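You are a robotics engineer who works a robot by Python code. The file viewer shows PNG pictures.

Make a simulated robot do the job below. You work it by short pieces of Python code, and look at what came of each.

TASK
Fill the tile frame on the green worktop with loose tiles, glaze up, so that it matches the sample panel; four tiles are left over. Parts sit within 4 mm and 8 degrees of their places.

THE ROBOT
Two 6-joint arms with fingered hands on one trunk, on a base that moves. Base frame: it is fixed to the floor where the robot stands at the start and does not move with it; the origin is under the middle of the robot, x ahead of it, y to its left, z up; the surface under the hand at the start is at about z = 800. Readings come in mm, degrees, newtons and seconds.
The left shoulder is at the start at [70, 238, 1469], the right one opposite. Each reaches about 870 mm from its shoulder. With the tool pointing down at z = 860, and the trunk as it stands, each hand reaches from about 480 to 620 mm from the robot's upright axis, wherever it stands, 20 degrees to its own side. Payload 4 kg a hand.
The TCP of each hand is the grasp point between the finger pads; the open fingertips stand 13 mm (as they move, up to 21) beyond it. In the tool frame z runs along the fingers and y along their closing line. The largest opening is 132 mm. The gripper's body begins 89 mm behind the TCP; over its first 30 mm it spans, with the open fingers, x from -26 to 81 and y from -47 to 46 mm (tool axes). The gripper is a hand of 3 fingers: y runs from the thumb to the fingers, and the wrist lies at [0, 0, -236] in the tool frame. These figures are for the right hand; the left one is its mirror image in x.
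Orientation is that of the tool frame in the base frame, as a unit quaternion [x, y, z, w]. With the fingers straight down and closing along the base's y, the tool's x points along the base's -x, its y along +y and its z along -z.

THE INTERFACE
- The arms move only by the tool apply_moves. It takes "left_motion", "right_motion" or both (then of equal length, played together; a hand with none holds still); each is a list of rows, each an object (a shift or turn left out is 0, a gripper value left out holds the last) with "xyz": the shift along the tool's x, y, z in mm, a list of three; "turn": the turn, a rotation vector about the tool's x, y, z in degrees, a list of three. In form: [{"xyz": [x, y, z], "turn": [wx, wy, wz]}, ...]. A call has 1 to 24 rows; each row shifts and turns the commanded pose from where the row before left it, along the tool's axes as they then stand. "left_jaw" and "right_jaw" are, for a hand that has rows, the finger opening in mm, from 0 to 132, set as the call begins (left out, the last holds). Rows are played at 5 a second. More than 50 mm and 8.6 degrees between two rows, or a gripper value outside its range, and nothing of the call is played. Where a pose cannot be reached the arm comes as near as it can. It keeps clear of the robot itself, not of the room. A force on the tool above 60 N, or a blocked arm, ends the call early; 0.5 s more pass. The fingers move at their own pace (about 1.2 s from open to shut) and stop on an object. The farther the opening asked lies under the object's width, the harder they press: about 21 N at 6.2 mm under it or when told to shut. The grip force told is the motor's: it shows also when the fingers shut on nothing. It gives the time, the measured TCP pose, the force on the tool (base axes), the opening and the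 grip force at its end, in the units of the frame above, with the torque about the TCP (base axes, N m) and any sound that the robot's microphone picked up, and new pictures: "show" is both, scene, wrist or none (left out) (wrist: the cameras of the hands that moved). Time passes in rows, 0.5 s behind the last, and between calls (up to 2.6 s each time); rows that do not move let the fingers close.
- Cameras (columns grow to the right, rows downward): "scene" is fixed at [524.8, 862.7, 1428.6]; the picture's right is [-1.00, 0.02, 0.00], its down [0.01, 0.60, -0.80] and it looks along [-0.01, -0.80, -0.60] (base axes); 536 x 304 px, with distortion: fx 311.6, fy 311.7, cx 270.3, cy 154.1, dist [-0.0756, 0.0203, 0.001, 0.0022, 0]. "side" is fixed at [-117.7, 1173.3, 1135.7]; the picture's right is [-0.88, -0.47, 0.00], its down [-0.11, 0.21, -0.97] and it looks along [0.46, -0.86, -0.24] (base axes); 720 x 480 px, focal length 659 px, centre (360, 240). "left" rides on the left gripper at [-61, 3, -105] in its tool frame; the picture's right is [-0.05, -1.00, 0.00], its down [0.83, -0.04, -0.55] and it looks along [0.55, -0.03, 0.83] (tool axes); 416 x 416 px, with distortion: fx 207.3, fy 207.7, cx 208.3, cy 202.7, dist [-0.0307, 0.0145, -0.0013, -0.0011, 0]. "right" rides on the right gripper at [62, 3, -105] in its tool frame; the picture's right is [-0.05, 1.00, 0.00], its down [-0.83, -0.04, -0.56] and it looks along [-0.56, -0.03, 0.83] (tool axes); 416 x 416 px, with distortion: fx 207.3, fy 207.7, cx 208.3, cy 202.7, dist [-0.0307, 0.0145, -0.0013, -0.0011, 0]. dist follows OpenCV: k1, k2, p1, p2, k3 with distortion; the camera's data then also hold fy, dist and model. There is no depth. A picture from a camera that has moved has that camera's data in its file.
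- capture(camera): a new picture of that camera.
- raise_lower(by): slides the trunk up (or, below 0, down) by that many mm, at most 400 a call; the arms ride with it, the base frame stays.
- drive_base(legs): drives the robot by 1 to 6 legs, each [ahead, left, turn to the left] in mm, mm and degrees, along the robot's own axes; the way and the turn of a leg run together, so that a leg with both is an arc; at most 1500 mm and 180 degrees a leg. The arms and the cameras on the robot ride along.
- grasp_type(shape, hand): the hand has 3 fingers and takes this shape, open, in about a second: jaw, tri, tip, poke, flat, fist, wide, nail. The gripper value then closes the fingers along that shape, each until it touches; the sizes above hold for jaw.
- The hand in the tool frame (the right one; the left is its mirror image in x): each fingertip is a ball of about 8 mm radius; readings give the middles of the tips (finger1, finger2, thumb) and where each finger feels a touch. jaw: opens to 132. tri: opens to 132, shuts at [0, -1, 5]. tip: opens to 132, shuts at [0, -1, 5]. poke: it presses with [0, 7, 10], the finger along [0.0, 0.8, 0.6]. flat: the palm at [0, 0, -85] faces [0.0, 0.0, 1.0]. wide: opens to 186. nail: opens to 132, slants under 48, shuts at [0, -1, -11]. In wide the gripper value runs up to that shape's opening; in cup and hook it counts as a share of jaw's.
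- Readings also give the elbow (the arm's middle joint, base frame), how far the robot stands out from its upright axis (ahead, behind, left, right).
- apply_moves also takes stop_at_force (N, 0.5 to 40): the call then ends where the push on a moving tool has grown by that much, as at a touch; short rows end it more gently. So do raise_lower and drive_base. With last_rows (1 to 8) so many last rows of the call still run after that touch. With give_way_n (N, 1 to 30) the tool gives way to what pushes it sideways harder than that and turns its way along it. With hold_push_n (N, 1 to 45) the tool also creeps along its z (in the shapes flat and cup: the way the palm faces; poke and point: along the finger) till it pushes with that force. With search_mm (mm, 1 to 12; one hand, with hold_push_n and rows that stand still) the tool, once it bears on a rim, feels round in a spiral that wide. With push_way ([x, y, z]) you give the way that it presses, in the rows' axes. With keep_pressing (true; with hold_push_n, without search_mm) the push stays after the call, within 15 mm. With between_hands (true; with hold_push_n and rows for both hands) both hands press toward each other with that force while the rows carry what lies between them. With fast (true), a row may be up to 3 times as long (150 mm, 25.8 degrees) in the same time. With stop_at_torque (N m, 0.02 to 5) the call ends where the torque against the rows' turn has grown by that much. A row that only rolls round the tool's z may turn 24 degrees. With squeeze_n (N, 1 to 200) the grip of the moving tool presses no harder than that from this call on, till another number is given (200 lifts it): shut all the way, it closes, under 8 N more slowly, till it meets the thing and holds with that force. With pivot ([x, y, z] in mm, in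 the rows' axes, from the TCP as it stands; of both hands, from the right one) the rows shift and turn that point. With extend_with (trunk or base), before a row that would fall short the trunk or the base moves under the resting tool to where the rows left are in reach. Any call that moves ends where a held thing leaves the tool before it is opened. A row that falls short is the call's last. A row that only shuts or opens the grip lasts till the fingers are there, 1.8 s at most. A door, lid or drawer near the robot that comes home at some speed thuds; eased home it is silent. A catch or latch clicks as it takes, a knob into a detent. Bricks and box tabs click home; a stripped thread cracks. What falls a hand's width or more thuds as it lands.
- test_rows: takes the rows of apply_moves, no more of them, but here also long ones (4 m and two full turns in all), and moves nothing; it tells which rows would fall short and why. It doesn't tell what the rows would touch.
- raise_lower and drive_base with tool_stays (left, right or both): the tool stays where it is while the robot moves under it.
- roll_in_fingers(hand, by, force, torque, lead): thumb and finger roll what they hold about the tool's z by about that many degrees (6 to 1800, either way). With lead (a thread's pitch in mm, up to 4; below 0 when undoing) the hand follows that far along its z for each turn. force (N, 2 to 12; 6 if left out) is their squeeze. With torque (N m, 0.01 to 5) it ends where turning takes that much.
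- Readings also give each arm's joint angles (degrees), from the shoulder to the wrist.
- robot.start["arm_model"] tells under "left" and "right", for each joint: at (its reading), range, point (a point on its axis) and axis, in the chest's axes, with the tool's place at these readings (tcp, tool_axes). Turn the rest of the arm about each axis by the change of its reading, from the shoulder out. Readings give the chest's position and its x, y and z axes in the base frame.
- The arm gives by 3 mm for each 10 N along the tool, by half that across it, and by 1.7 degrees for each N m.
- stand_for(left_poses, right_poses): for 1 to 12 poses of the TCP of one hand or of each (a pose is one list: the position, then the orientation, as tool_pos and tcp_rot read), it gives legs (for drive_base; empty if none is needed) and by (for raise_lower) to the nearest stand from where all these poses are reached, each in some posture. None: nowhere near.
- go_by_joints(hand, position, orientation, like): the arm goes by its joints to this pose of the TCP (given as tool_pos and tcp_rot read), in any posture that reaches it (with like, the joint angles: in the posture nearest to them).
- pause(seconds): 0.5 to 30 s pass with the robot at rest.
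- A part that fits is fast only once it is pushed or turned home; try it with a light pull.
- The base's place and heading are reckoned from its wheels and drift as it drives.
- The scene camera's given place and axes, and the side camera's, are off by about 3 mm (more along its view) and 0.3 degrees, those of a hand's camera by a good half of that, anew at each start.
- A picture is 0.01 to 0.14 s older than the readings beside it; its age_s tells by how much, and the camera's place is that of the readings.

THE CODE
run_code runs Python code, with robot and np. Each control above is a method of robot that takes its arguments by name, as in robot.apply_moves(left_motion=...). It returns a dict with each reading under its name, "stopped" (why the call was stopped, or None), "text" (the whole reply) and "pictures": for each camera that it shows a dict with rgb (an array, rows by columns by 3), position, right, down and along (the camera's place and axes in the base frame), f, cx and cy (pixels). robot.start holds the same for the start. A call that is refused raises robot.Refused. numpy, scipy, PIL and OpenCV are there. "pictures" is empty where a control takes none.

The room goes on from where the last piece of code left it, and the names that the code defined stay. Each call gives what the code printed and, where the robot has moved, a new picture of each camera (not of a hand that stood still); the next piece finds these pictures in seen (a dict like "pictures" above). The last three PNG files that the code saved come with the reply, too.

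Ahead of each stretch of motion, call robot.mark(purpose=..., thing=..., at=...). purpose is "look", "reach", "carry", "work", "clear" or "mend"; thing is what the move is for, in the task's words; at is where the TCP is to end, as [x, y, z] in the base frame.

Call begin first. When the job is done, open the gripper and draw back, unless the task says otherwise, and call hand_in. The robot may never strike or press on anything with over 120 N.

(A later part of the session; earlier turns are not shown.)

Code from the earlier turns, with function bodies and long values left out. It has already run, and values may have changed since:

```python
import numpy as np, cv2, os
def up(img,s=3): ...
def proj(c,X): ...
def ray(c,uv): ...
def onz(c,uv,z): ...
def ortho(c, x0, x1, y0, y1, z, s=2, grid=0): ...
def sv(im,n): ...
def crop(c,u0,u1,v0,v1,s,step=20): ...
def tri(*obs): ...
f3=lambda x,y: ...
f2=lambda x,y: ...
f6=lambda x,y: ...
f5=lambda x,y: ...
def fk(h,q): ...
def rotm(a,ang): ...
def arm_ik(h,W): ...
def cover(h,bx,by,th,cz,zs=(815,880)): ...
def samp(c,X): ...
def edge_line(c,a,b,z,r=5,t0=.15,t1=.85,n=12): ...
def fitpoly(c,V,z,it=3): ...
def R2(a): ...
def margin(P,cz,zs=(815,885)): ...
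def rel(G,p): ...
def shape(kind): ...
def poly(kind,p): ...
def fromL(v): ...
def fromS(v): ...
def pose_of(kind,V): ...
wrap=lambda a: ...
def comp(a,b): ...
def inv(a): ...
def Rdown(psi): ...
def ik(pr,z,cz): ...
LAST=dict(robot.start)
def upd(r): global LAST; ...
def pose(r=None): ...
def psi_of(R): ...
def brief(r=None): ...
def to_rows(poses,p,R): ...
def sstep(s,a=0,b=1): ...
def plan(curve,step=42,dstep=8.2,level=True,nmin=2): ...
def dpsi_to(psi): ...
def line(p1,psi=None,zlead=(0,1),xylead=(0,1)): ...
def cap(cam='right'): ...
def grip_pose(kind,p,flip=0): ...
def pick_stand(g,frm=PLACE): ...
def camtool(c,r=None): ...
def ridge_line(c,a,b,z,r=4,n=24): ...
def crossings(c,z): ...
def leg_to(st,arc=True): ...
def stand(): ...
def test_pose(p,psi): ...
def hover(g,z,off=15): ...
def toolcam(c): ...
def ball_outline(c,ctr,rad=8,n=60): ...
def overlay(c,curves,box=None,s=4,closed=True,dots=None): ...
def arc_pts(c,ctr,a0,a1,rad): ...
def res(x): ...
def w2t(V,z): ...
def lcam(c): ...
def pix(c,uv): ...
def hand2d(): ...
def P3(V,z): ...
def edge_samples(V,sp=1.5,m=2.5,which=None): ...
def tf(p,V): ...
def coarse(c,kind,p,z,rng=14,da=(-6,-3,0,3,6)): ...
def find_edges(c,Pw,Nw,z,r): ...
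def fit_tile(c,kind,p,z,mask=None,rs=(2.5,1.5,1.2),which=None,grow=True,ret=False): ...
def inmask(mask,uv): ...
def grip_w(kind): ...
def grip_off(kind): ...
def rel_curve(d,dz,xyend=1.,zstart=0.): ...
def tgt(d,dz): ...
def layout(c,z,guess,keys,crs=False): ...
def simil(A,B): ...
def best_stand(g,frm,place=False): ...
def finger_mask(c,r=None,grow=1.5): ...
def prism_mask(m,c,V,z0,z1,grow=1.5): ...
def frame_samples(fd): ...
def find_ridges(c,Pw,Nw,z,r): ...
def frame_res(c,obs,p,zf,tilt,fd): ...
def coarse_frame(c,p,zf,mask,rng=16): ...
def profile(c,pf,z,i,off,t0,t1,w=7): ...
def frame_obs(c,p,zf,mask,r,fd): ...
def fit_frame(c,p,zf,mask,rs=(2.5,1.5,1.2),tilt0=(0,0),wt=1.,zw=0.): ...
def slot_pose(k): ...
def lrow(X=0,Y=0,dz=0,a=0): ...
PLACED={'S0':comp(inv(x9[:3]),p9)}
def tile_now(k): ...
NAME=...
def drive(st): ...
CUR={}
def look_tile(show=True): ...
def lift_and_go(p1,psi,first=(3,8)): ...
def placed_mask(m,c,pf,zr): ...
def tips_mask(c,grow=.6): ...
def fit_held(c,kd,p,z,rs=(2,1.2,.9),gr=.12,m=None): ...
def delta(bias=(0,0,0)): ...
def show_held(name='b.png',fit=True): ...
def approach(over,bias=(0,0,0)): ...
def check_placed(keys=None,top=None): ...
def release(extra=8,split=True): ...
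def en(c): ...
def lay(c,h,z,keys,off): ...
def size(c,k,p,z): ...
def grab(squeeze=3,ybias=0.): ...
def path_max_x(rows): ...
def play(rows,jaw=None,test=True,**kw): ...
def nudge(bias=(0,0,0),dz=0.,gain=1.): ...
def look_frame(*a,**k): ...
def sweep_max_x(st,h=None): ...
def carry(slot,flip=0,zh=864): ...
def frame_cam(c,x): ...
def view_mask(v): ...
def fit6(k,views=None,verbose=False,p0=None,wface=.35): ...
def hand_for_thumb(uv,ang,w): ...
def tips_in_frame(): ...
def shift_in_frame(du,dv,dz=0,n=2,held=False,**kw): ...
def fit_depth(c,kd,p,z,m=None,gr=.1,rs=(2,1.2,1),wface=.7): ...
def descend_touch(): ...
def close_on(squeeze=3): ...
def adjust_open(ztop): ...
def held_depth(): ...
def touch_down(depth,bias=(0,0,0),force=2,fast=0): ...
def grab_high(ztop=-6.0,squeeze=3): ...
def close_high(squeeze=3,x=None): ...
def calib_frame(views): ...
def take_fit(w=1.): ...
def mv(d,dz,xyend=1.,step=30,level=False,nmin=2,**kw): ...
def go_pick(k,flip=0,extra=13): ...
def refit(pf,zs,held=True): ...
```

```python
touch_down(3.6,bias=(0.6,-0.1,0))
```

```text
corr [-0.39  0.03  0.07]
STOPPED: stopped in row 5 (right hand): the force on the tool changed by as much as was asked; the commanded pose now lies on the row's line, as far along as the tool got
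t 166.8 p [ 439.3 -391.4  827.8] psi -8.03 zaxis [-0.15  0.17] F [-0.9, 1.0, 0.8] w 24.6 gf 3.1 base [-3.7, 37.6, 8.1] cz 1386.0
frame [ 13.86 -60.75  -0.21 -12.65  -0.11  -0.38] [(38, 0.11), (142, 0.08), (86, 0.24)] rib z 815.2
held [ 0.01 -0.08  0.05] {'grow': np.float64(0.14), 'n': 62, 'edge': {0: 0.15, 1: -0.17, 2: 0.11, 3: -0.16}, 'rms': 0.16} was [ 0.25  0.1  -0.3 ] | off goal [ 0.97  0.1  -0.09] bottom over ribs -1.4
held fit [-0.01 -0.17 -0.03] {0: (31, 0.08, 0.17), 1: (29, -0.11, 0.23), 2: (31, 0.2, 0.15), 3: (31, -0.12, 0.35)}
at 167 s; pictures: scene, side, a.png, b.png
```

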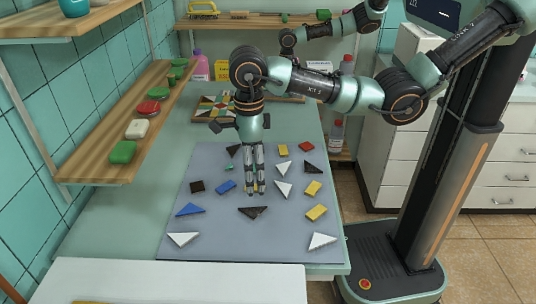

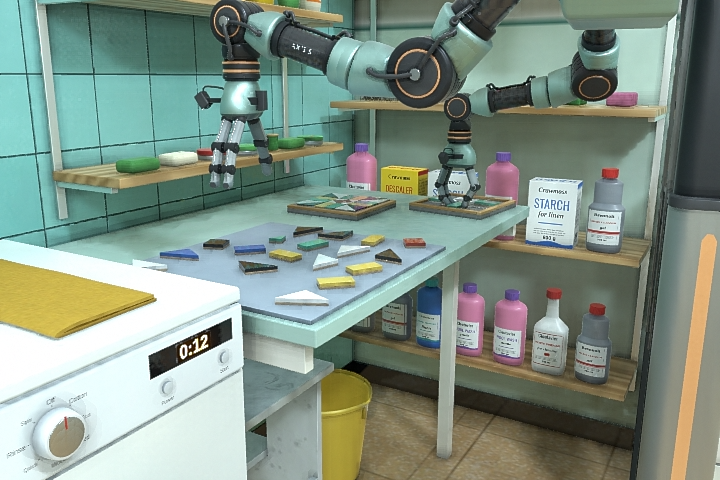

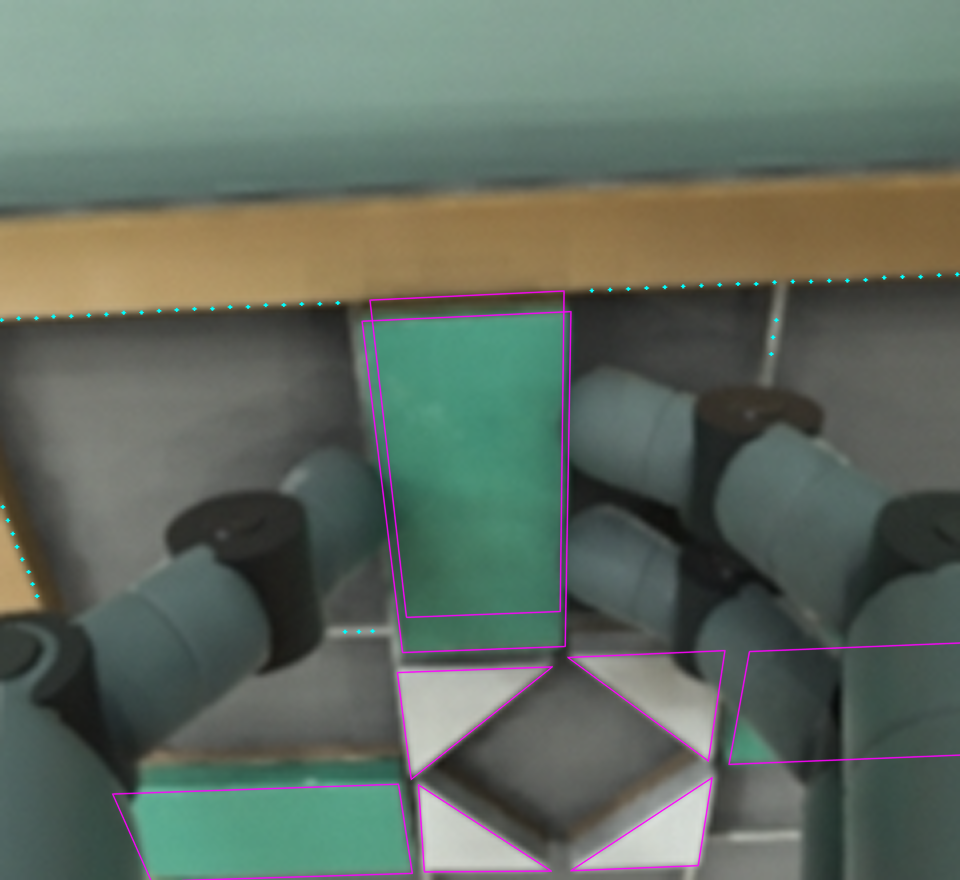

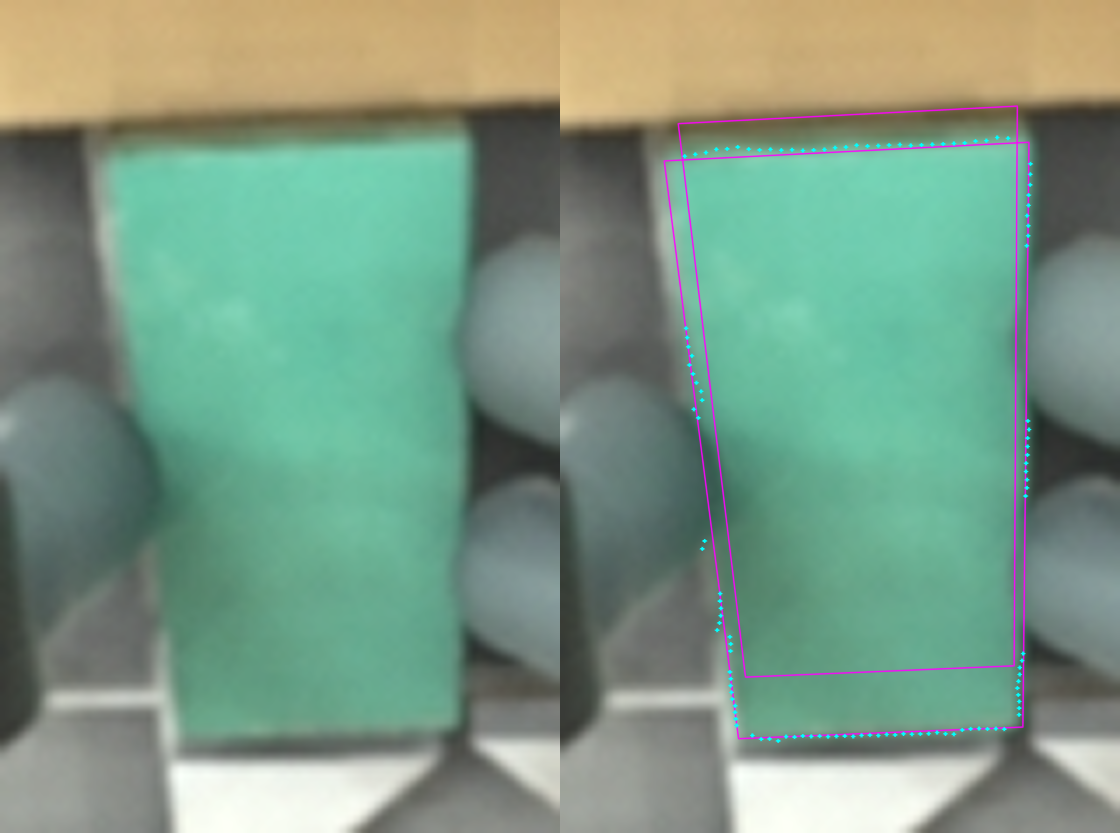

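```python
nudge(bias=(-0.6,0,0),dz=0.2,gain=1.2)
```

```text
corr [-1.88 -0.12  0.11]
t 167.3 p [ 439.3 -391.5  828. ] psi -8.03 zaxis [0.01 0.16] F [0.5, 1.7, -0.3] w 24.6 gf 3.1 base [-3.7, 37.6, 8.1] cz 1385.2
frame [ 14.96 -60.45  -0.28 -13.29  -0.12  -0.2 ] [(36, 0.09), (143, 0.1), (85, 0.15)] rib z 814.7
held [-0.09  0.26 -0.35] {'grow': np.float64(0.15), 'n': 71, 'edge': {0: -0.2, 1: 0.16, 2: -0.11, 3: 0.13}, 'rms': 0.19} was [ 0.25  0.1  -0.3 ] | off goal [-0.21 -0.22 -0.02] bottom over ribs -0.7
held fit [-0.08  0.33 -0.26] {0: (31, -0.11, 0.24), 1: (30, 0.2, 0.14), 2: (31, -0.19, 0.1), 3: (49, 0.18, 0.29)}
at 167 s; pictures: scene, side, a.png, b.png
```

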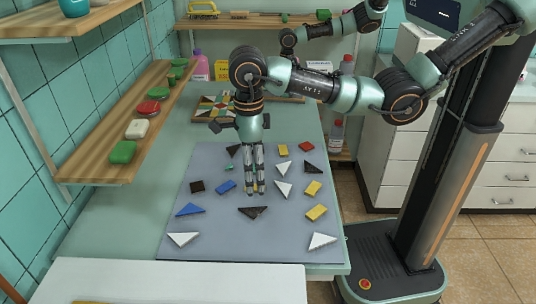

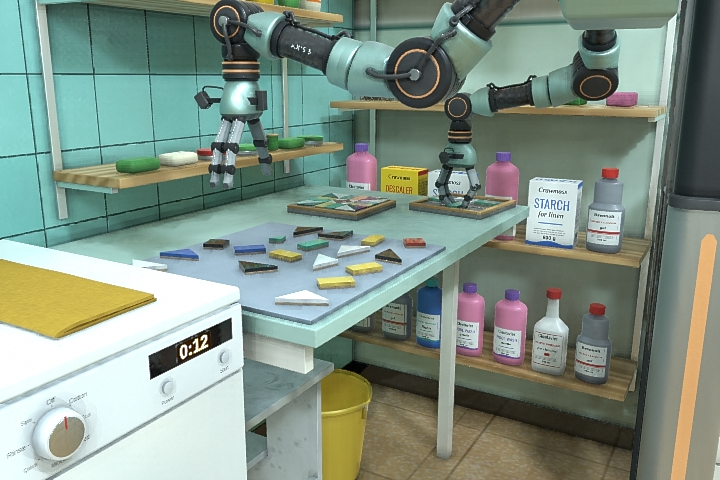

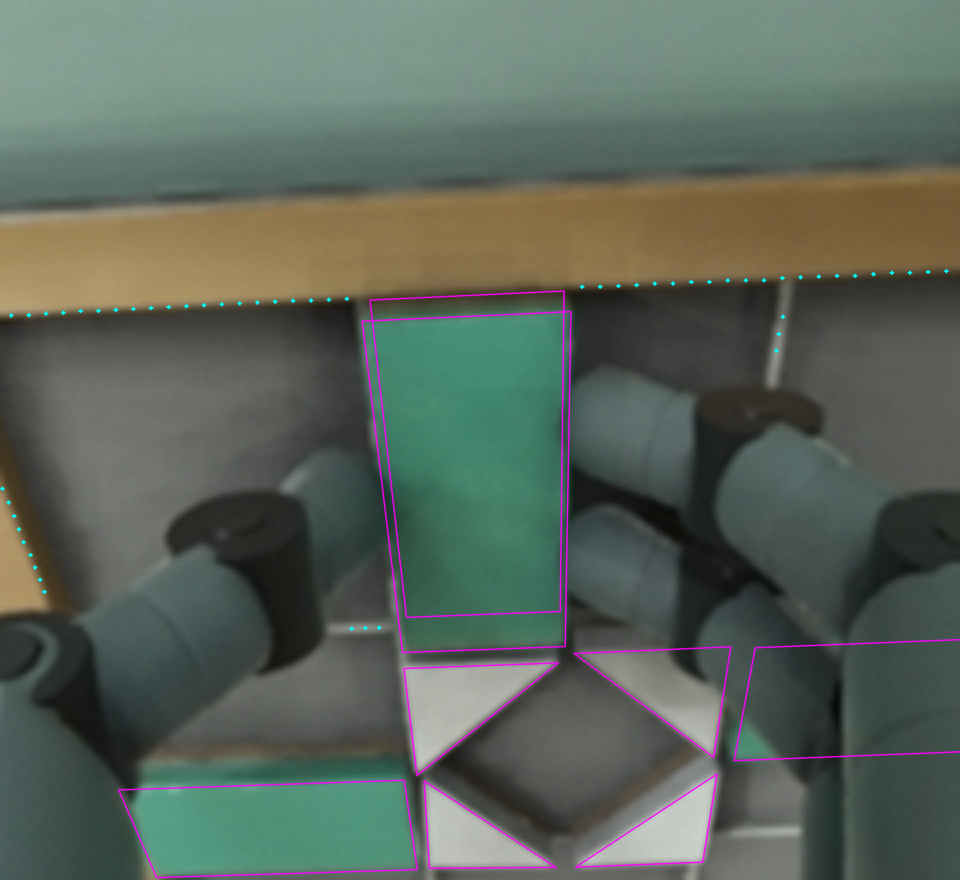

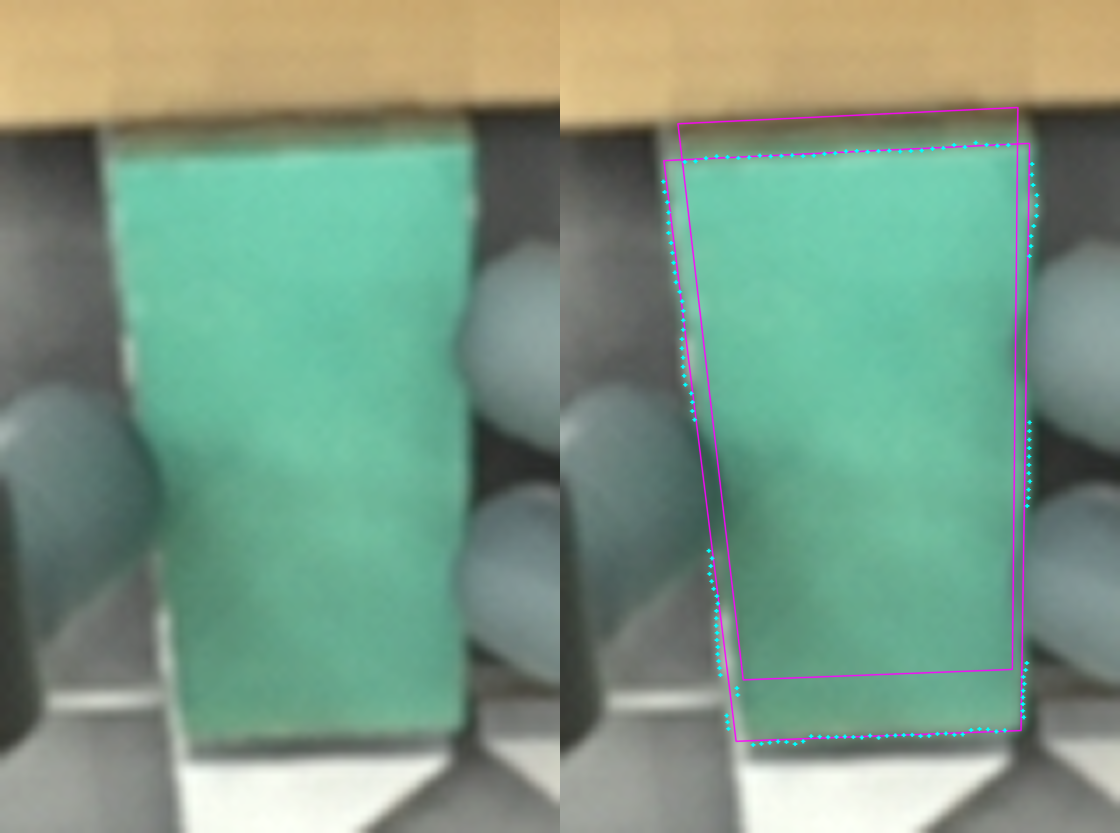

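```python
release(extra=11,split=False); fit6('G1'); fit6('G0'); fit6('G2')
```

```text
t 169.6 p [ 436.9 -403.3  865.6] psi -8.03 zaxis [0.01 0.16] F [1.1, -0.1, 0.0] w 33.4 gf 0.0 base [-3.7, 37.6, 8.1] cz 1385.2
frame [ 15.28 -48.72  -0.3  -50.75  -0.06  -0.16] [(56, 0.09), (155, 0.13), (117, 0.22)] rib z 814.8
S0 [18.31 20.92 45.01] off [-1.59  1.02  0.01] {'grow': np.float64(-0.0), 'n': 13, 'edge': {1: 0.04, 2: 0.0}, 'rms': 0.1}
S1 [-20.44  18.84 135.01] off [-0.54 -1.06  0.01] {'grow': np.float64(0.36), 'n': 53, 'edge': {0: -0.01, 1: -0.0, 2: -0.0}, 'rms': 0.09}
S3 [ 19.42 -20.3  -45.48] off [-0.48 -0.4  -0.48] {'grow': np.float64(-0.0), 'n': 32, 'edge': {0: 0.01, 2: 0.0}, 'rms': 0.09}
S2 [ -19.83  -19.22 -137.14] off [ 0.07  0.68 -2.14] {'grow': np.float64(0.3), 'n': 53, 'edge': {0: 0.0, 1: 0.0, 2: 0.0}, 'rms': 0.1}
G2 [-59.96 -14.34 -89.58] off [0.74 0.46 0.42] {'grow': np.float64(0.14), 'n': 46, 'edge': {1: 0.0, 2: 0.02, 3: 0.01}, 'rms': 0.1}
numpy/_core/fromnumeric.py:3860: RuntimeWarning: Mean of empty slice.
  return _methods._mean(a, axis=axis, dtype=dtype,
numpy/_core/_methods.py:144: RuntimeWarning: invalid value encountered in scalar divide
  ret = ret.dtype.type(ret / rcount)
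G0 [ 60.3  15.2 -90.1] off [-0.4  0.4 -0.1] {'grow': np.float64(0.0), 'n': 0, 'edge': {}, 'rms': nan}
G1 [-15.67  60.51   0.06] off [-0.87 -0.19  0.06] {'grow': np.float64(0.54), 'n': 101, 'edge': {0: 0.05, 1: -0.0, 2: 0.05, 3: -0.0}, 'rms': 0.1}
G1 pose [-15.66  60.62   0.08] dz 0.5 tilt [0.9 0.1] grow 0.48 corners [(-30, 32, 0.2), (-2, 32, 0.7), (-2, 89, 0.8), (-30, 89, 0.4)] views 1
G0 pose [ 60.55  15.6  -90.04] dz 0.2 tilt [-0.3  0.7] grow 0.65 corners [(32, 30, 0.5), (32, 2, 0.2), (89, 2, -0.1), (89, 29, 0.3)] views 1
G2 pose [-60.24 -14.86 -89.55] dz -0.4 tilt [ 0.  -0.1] grow 0.30 corners [(-89, -1, -0.4), (-88, -29, -0.4), (-32, -29, -0.4), (-32, -1, -0.4)] views 16
at 170 s; pictures: scene, right, side, a.png
```

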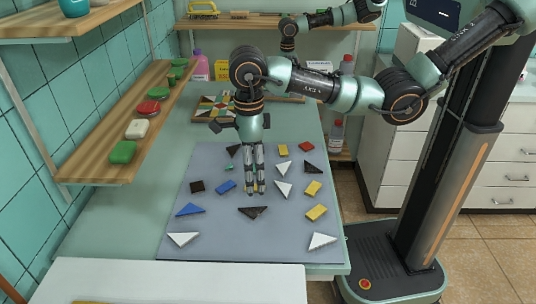

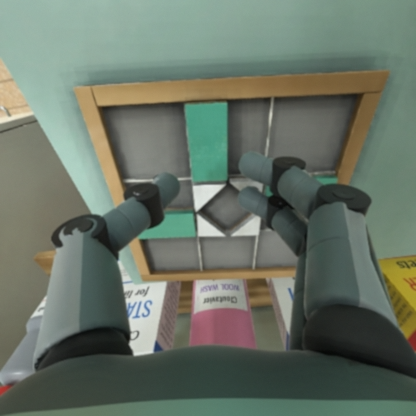

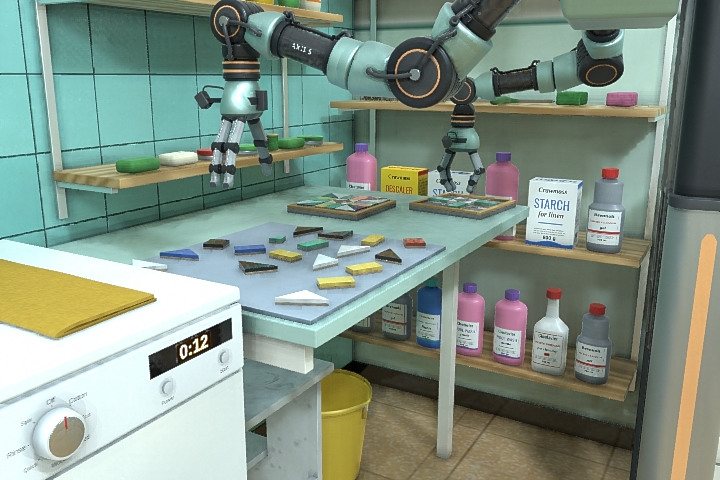

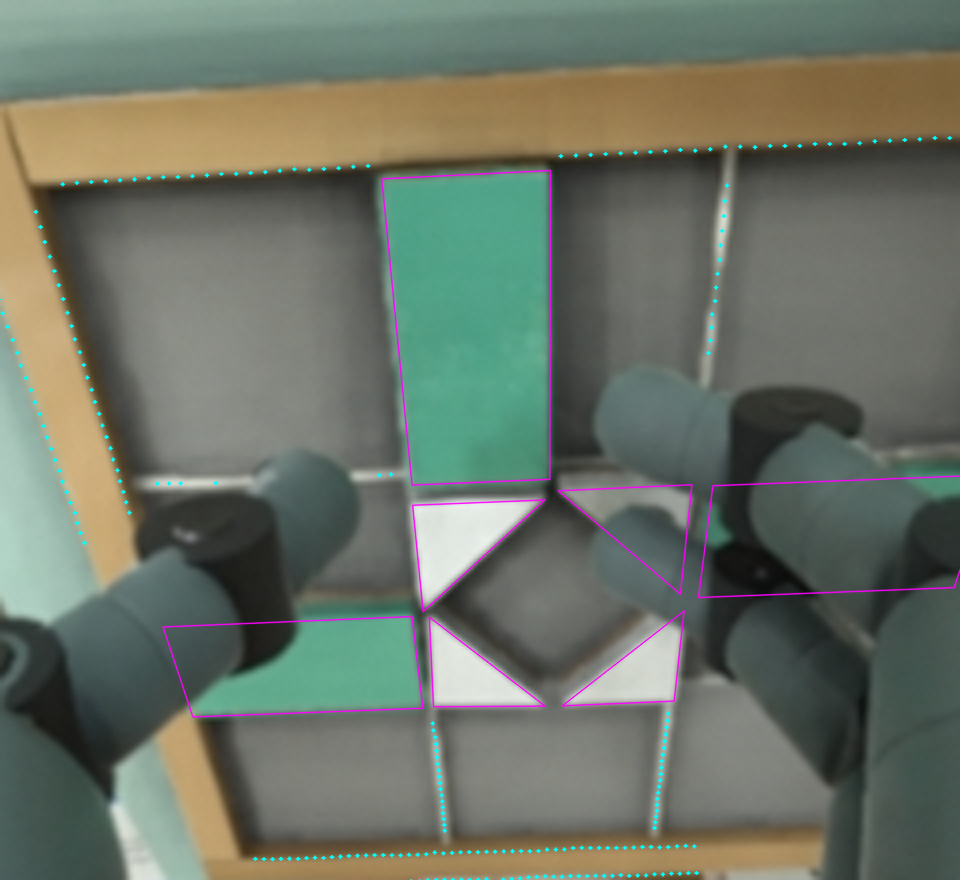

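```python
PLACED['G1']=np.array([-15.15,60.55,0.05]); go_pick('g1',0)
```

```text
stand [-2.9 80.  24. ] grip [554.6  98.2 -17.7]
t 174.6 p [548.6  86.3 864.3] psi -17.57 zaxis [ 0.04 -0.25] F [-0.6, 0.0, 0.2] w 38.2 gf 0.0 base [-3.0, 78.9, 23.5] cz 1385.0
hover miss [-2.4 -0.4  1.3]
tile [-2.26 20.61  1.03] expected [ 2.2 13.1 -0.1] {'grow': np.float64(0.23), 'n': 102, 'edge': {0: 0.2, 1: -0.1, 2: 0.2, 3: -0.09}, 'rms': 0.1}
at 175 s; pictures: scene, right, left, side, a.png
```

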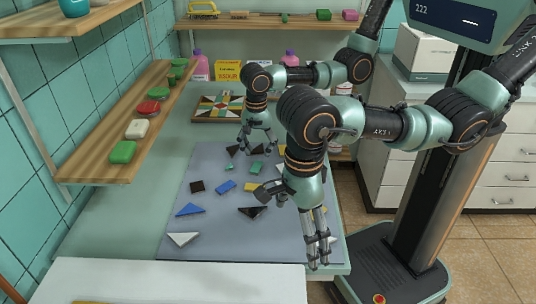

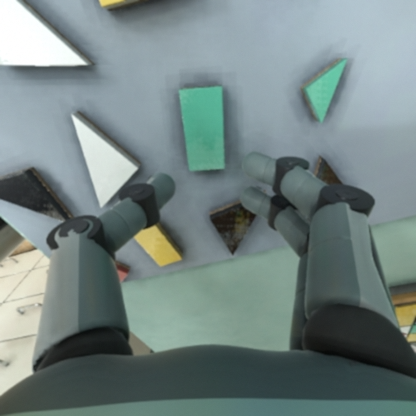

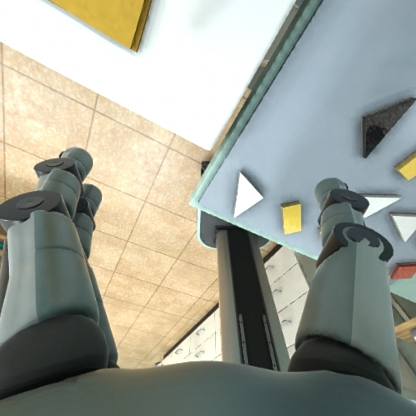

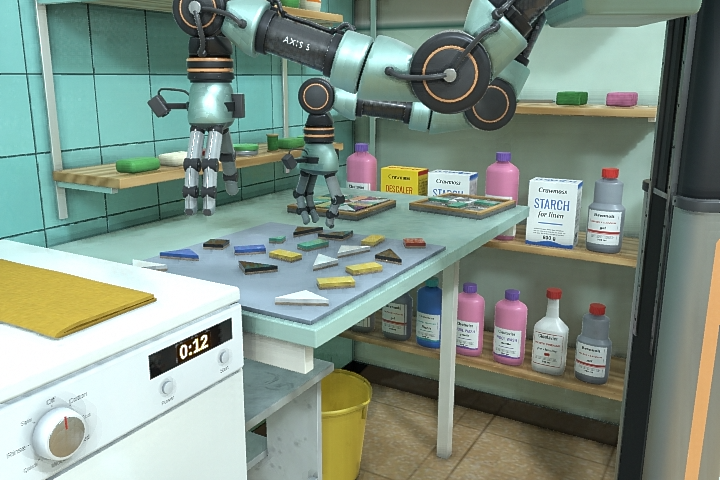

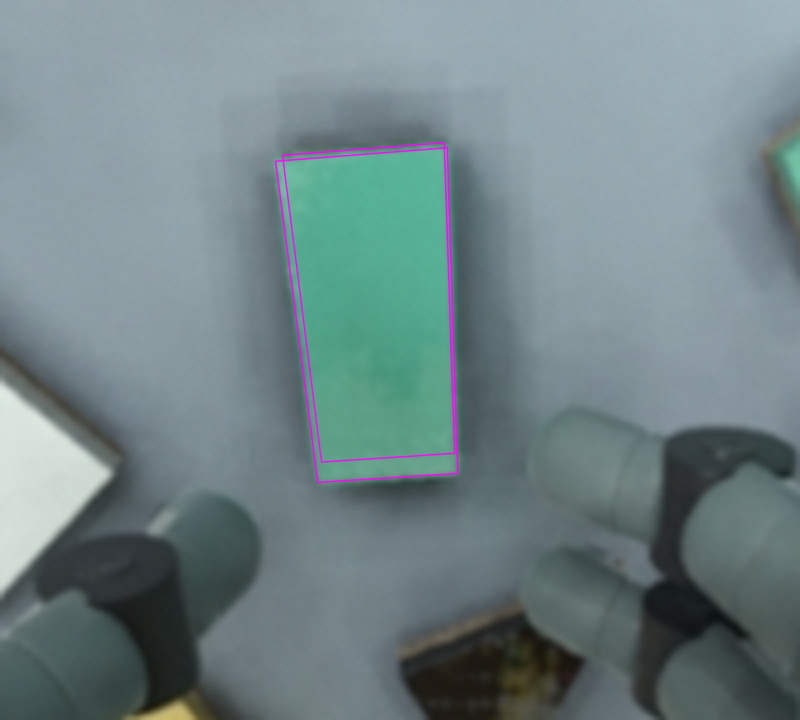

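```python
grab_high(-4.4)
```

```text
hover depth -43.8 -45.0
t 176.1 p [554.2 106.8 825.4] psi -16.58 zaxis [ 0.3  -0.21] F [-0.1, -0.1, -0.4] w 38.2 gf 0.0 base [-3.0, 78.9, 23.5] cz 1385.0
open [-1.29  0.39 -0.2  -4.74] {0: (23, 0.01), 1: (53, 0.01), 2: (24, -0.01), 3: (53, -0.01)}
at 176 s; pictures: scene, right, side, c.png
```

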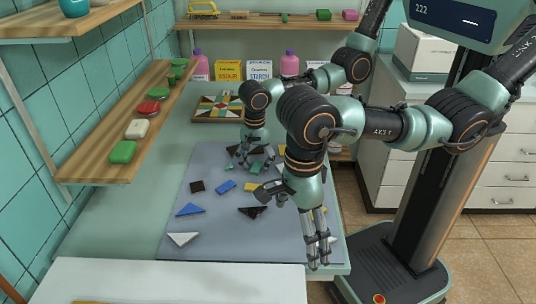

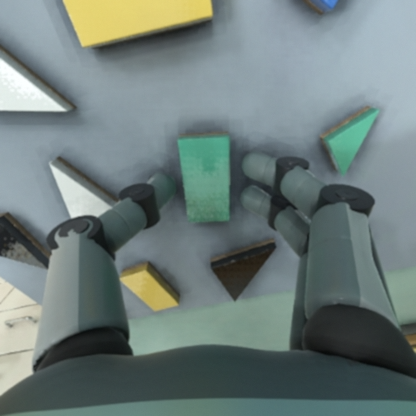

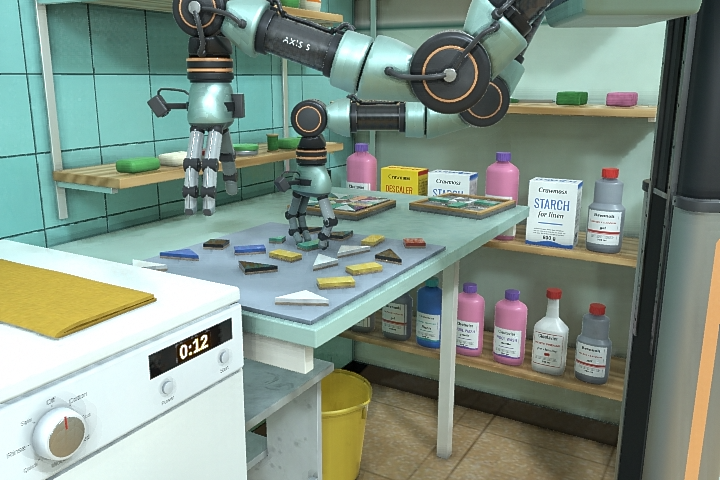

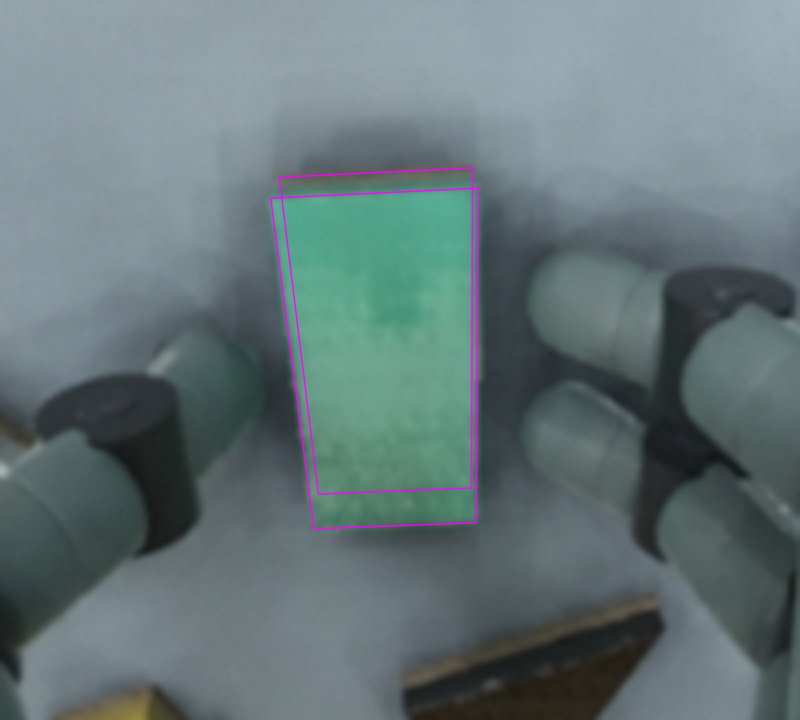

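```python
close_high()
assert -5.6<CUR['zin']<-2.5
carry('G3',0)
```

```text
t 177.3 p [552.4 106.2 823.9] psi -16.67 zaxis [ 0.21 -0.28] F [0.2, 0.7, 0.4] w 25.2 gf 2.9 base [-3.0, 78.9, 23.5] cz 1384.9
[[12.1, 20.2, 5.0], [-12.3, 20.0, 4.7], [0.1, -21.7, 4.6]] [[12.2, 14.6, 5.2], [-11.1, 13.0, 4.8], [-0.3, -14.7, 4.2]] [-0.19, -0.24, 0.55]
shut [-0.35  0.63 -0.62 -3.99] {0: (24, -0.06), 1: (24, 0.06), 2: (24, -0.1), 3: (38, 0.01)}
stand [-1.2 40.   4. ] goal [ 451.3 -516.5   -7.7] arm first True
t 181.1 p [ 612.7 -299.   861.8] psi 11.70 zaxis [0.14 0.18] F [0.1, 0.3, -0.5] w 25.3 gf 3.0 base [-3.0, 78.9, 23.5] cz 1384.8
[[12.2, 14.0, 5.8], [-10.9, 15.0, 4.9], [-0.4, -15.0, 4.7]]
t 183.1 p [ 453.4 -520.   861.9] psi -7.54 zaxis [0.18 0.31] F [-0.4, -0.2, -1.0] w 25.3 gf 3.4 base [-8.8, 41.9, 4.1] cz 1384.7
coarse shift [ 0.  0. -1.]
frame [-16.33  63.6   -0.89 -46.59  -0.26   0.13] [(65, 0.09), (67, 0.11), (88, 0.09)] rib z 815.3
held [-0.1   0.45  0.06] {'grow': np.float64(-0.05), 'n': 71, 'edge': {0: 0.06, 1: -0.09, 2: 0.09, 3: -0.01}, 'rms': 0.11} was [-0.35  0.63 -0.62] | off goal [ 2.15 -2.02  0.27] bottom over ribs 32.6
held fit [ 0.02  0.45 -0.03] {0: (30, -0.12, 0.31), 1: (28, -0.35, 0.21), 2: (31, -0.09, 0.3), 3: (48, -0.09, 0.13)}
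at 183 s; pictures: scene, right, left, side, a.png, b.png
```

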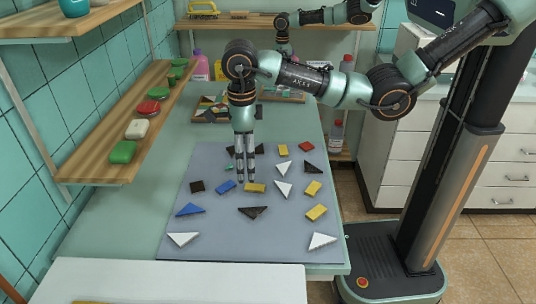

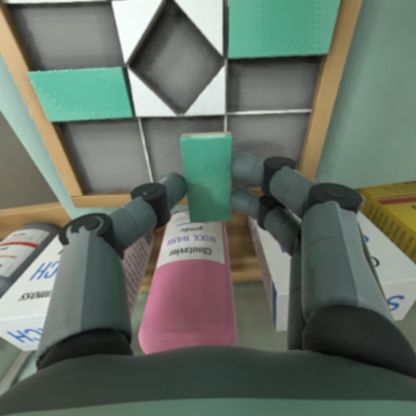

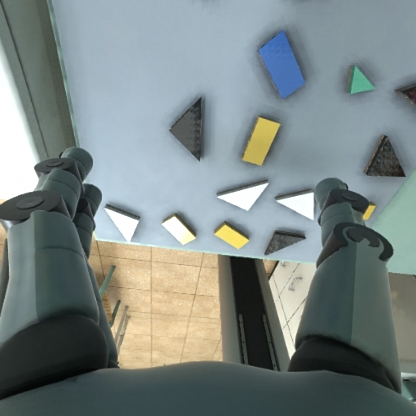

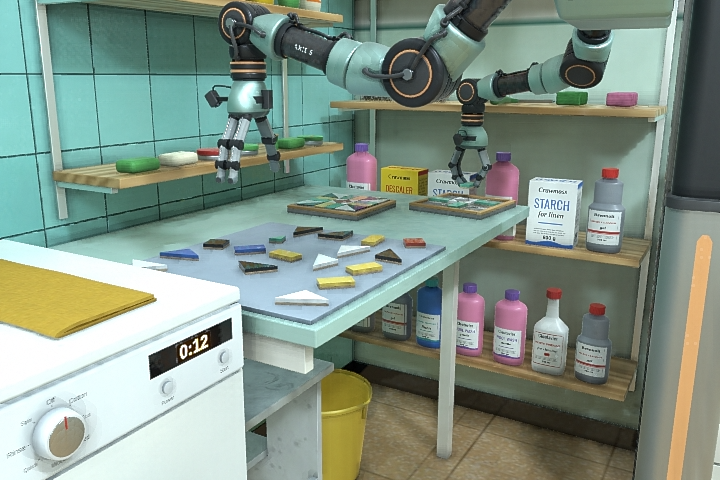

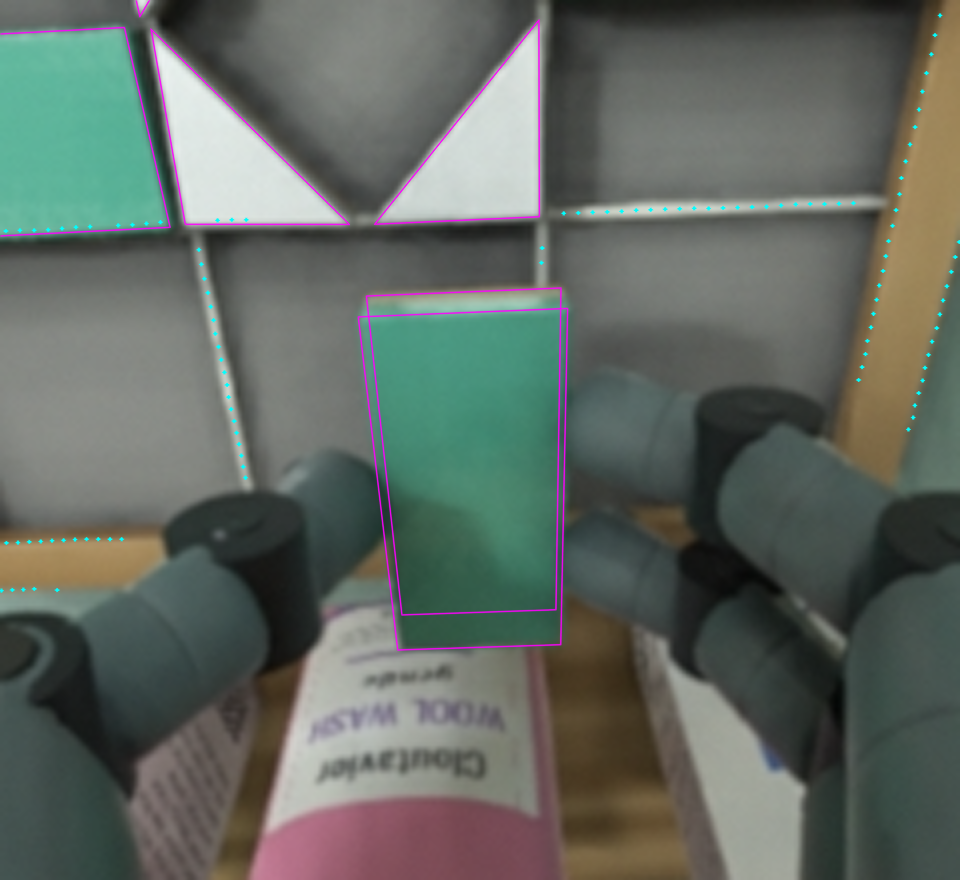

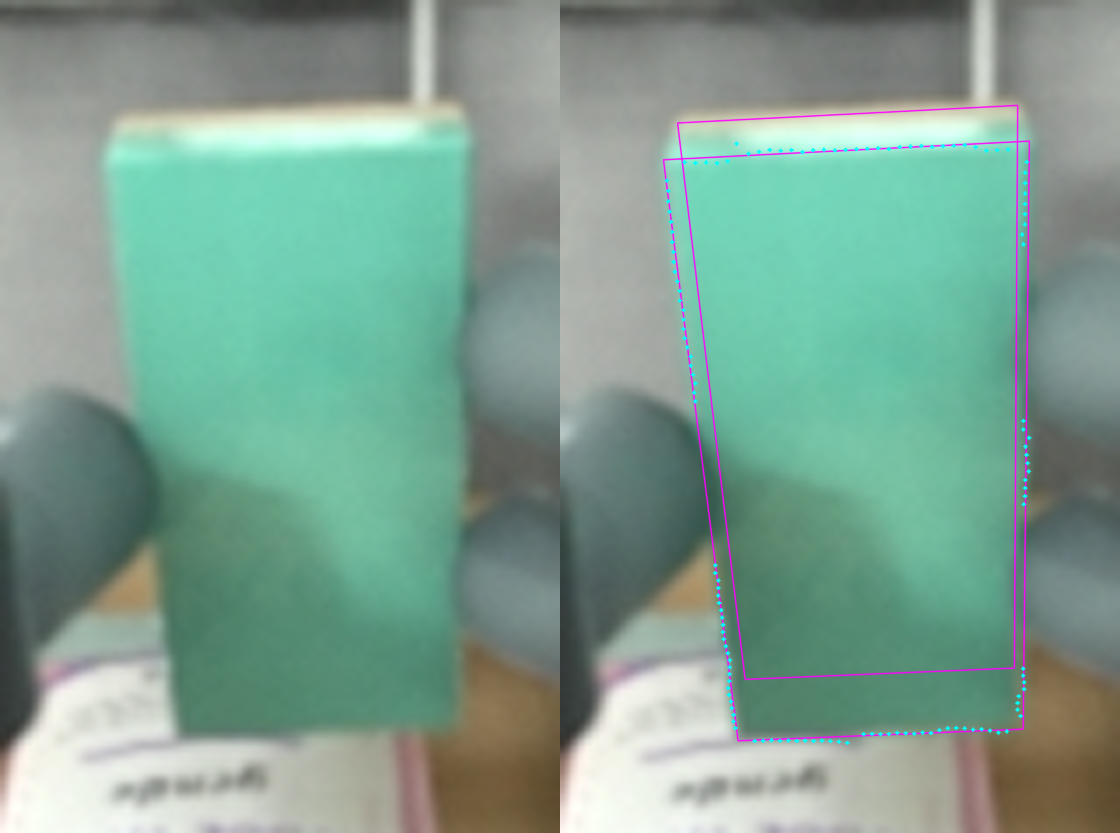

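```python
take_fit(); print(CUR['inh']); approach(7,bias=(-0.7,0,0))
```

```text
[-0.03960179  0.44906006  0.01424944]
t 184.1 p [ 450.7 -517.4  835.8] psi -8.51 zaxis [-0.05  0.41] F [-0.6, 0.1, -1.0] w 25.3 gf 3.5 base [-8.8, 41.8, 4.2] cz 1385.2
frame [-14.48  61.25   0.22 -21.1   -0.21  -0.13] [(34, 0.05), (51, 0.13), (76, 0.08)] rib z 814.7
held [-0.07  0.94 -0.08] {'grow': np.float64(0.04), 'n': 70, 'edge': {0: 0.23, 1: -0.0, 2: 0.06, 3: -0.01}, 'rms': 0.09} was [-0.04  0.45  0.01] | off goal [-0.6  -0.15 -0.21] bottom over ribs 7.1
held fit [-0.07  0.89 -0.18] {0: (31, 0.01, 0.33), 1: (30, -0.11, 0.09), 2: (31, 0.09, 0.22), 3: (49, -0.1, 0.26)}
at 184 s; pictures: scene, right, side, a.png, b.png
```

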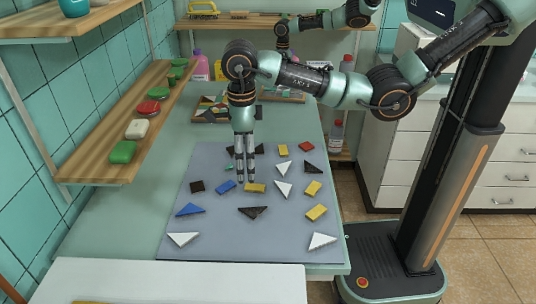

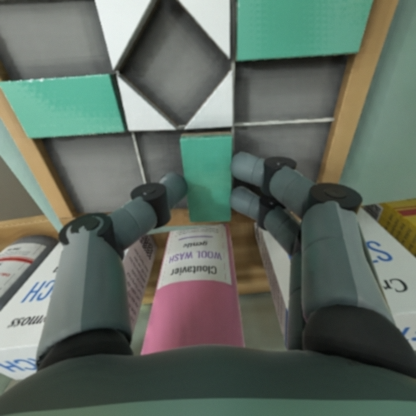

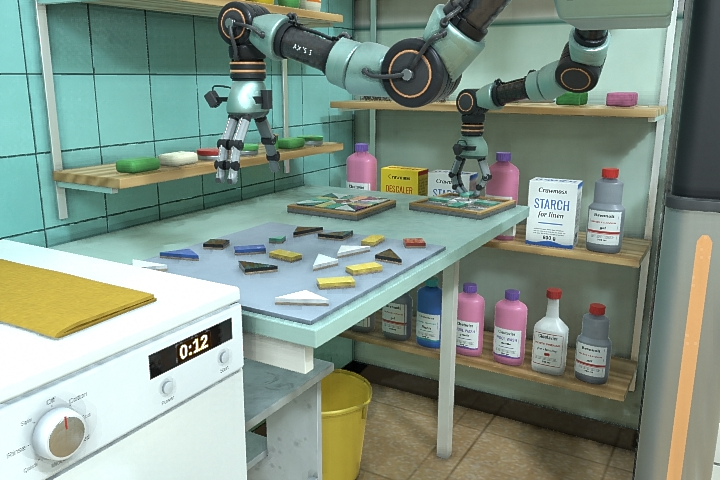

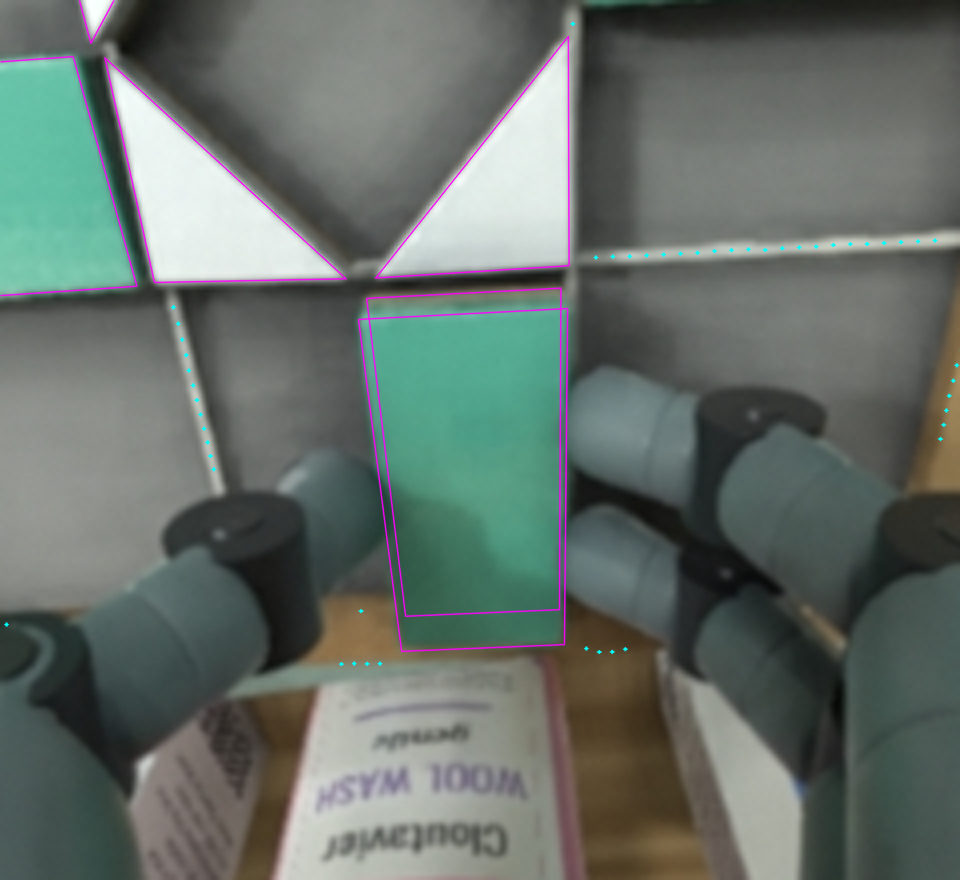

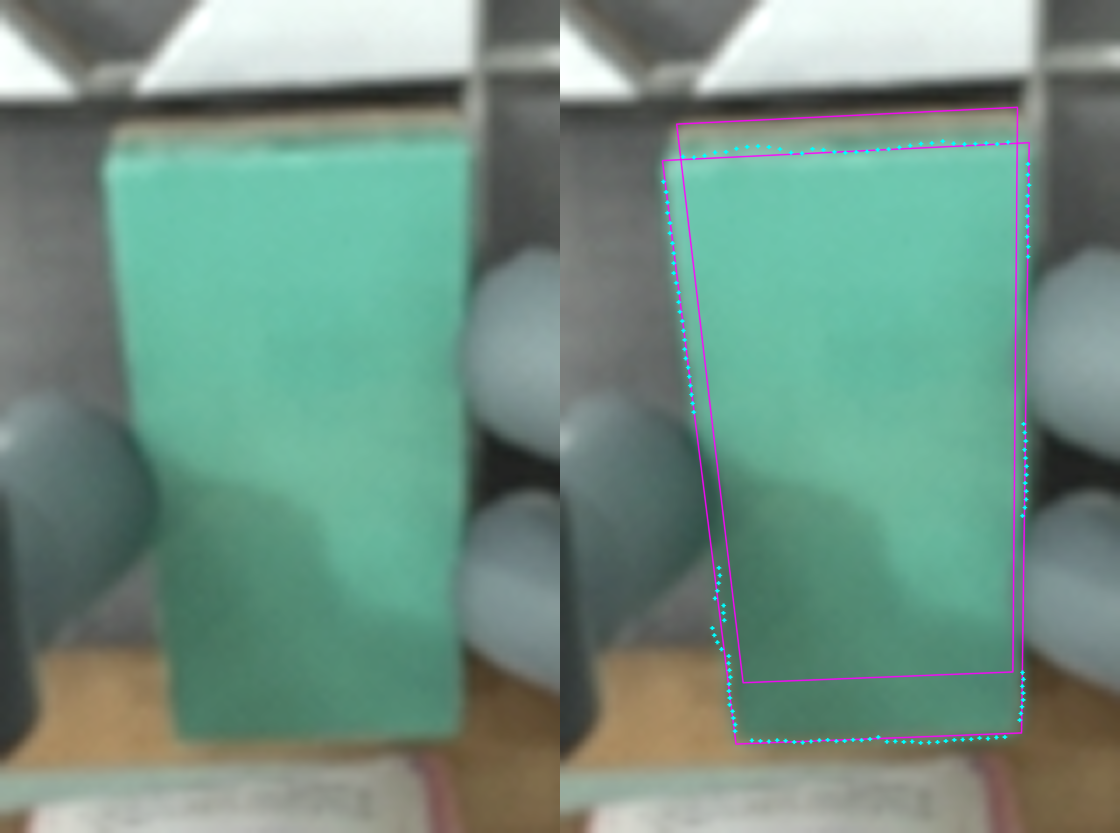

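```python
CUR['inh']=np.array([-0.06,0.7,-0.1]); touch_down(9,bias=(-0.75,0,0),fast=3)
```

```text
corr [-0.13 -0.1   0.32]
STOPPED: stopped in row 9 (right hand): the force on the tool changed by as much as was asked; the commanded pose now lies on the row's line, as far along as the tool got
t 186.4 p [ 450.3 -516.9  826.5] psi -7.95 zaxis [-0.05  0.41] F [0.5, 0.3, -0.1] w 25.9 gf 2.8 base [-8.8, 41.8, 4.2] cz 1385.1
frame [-13.73  61.1   -0.26 -12.6   -0.38  -0.18] [(33, 0.08), (50, 0.13), (77, 0.11)] rib z 813.9
held [-0.31  0.47 -0.67] {'grow': np.float64(0.16), 'n': 71, 'edge': {0: 0.18, 1: -0.09, 2: 0.11, 3: -0.12}, 'rms': 0.12} was [-0.06  0.7  -0.1 ] | off goal [-0.86  0.36  0.16] bottom over ribs -1.4
held fit [-0.29  0.38 -0.6 ] {0: (31, 0.1, 0.26), 1: (30, -0.1, 0.09), 2: (31, 0.3, 0.09), 3: (47, -0.1, 0.22)}
at 186 s; pictures: scene, right, side, a.png, b.png
```

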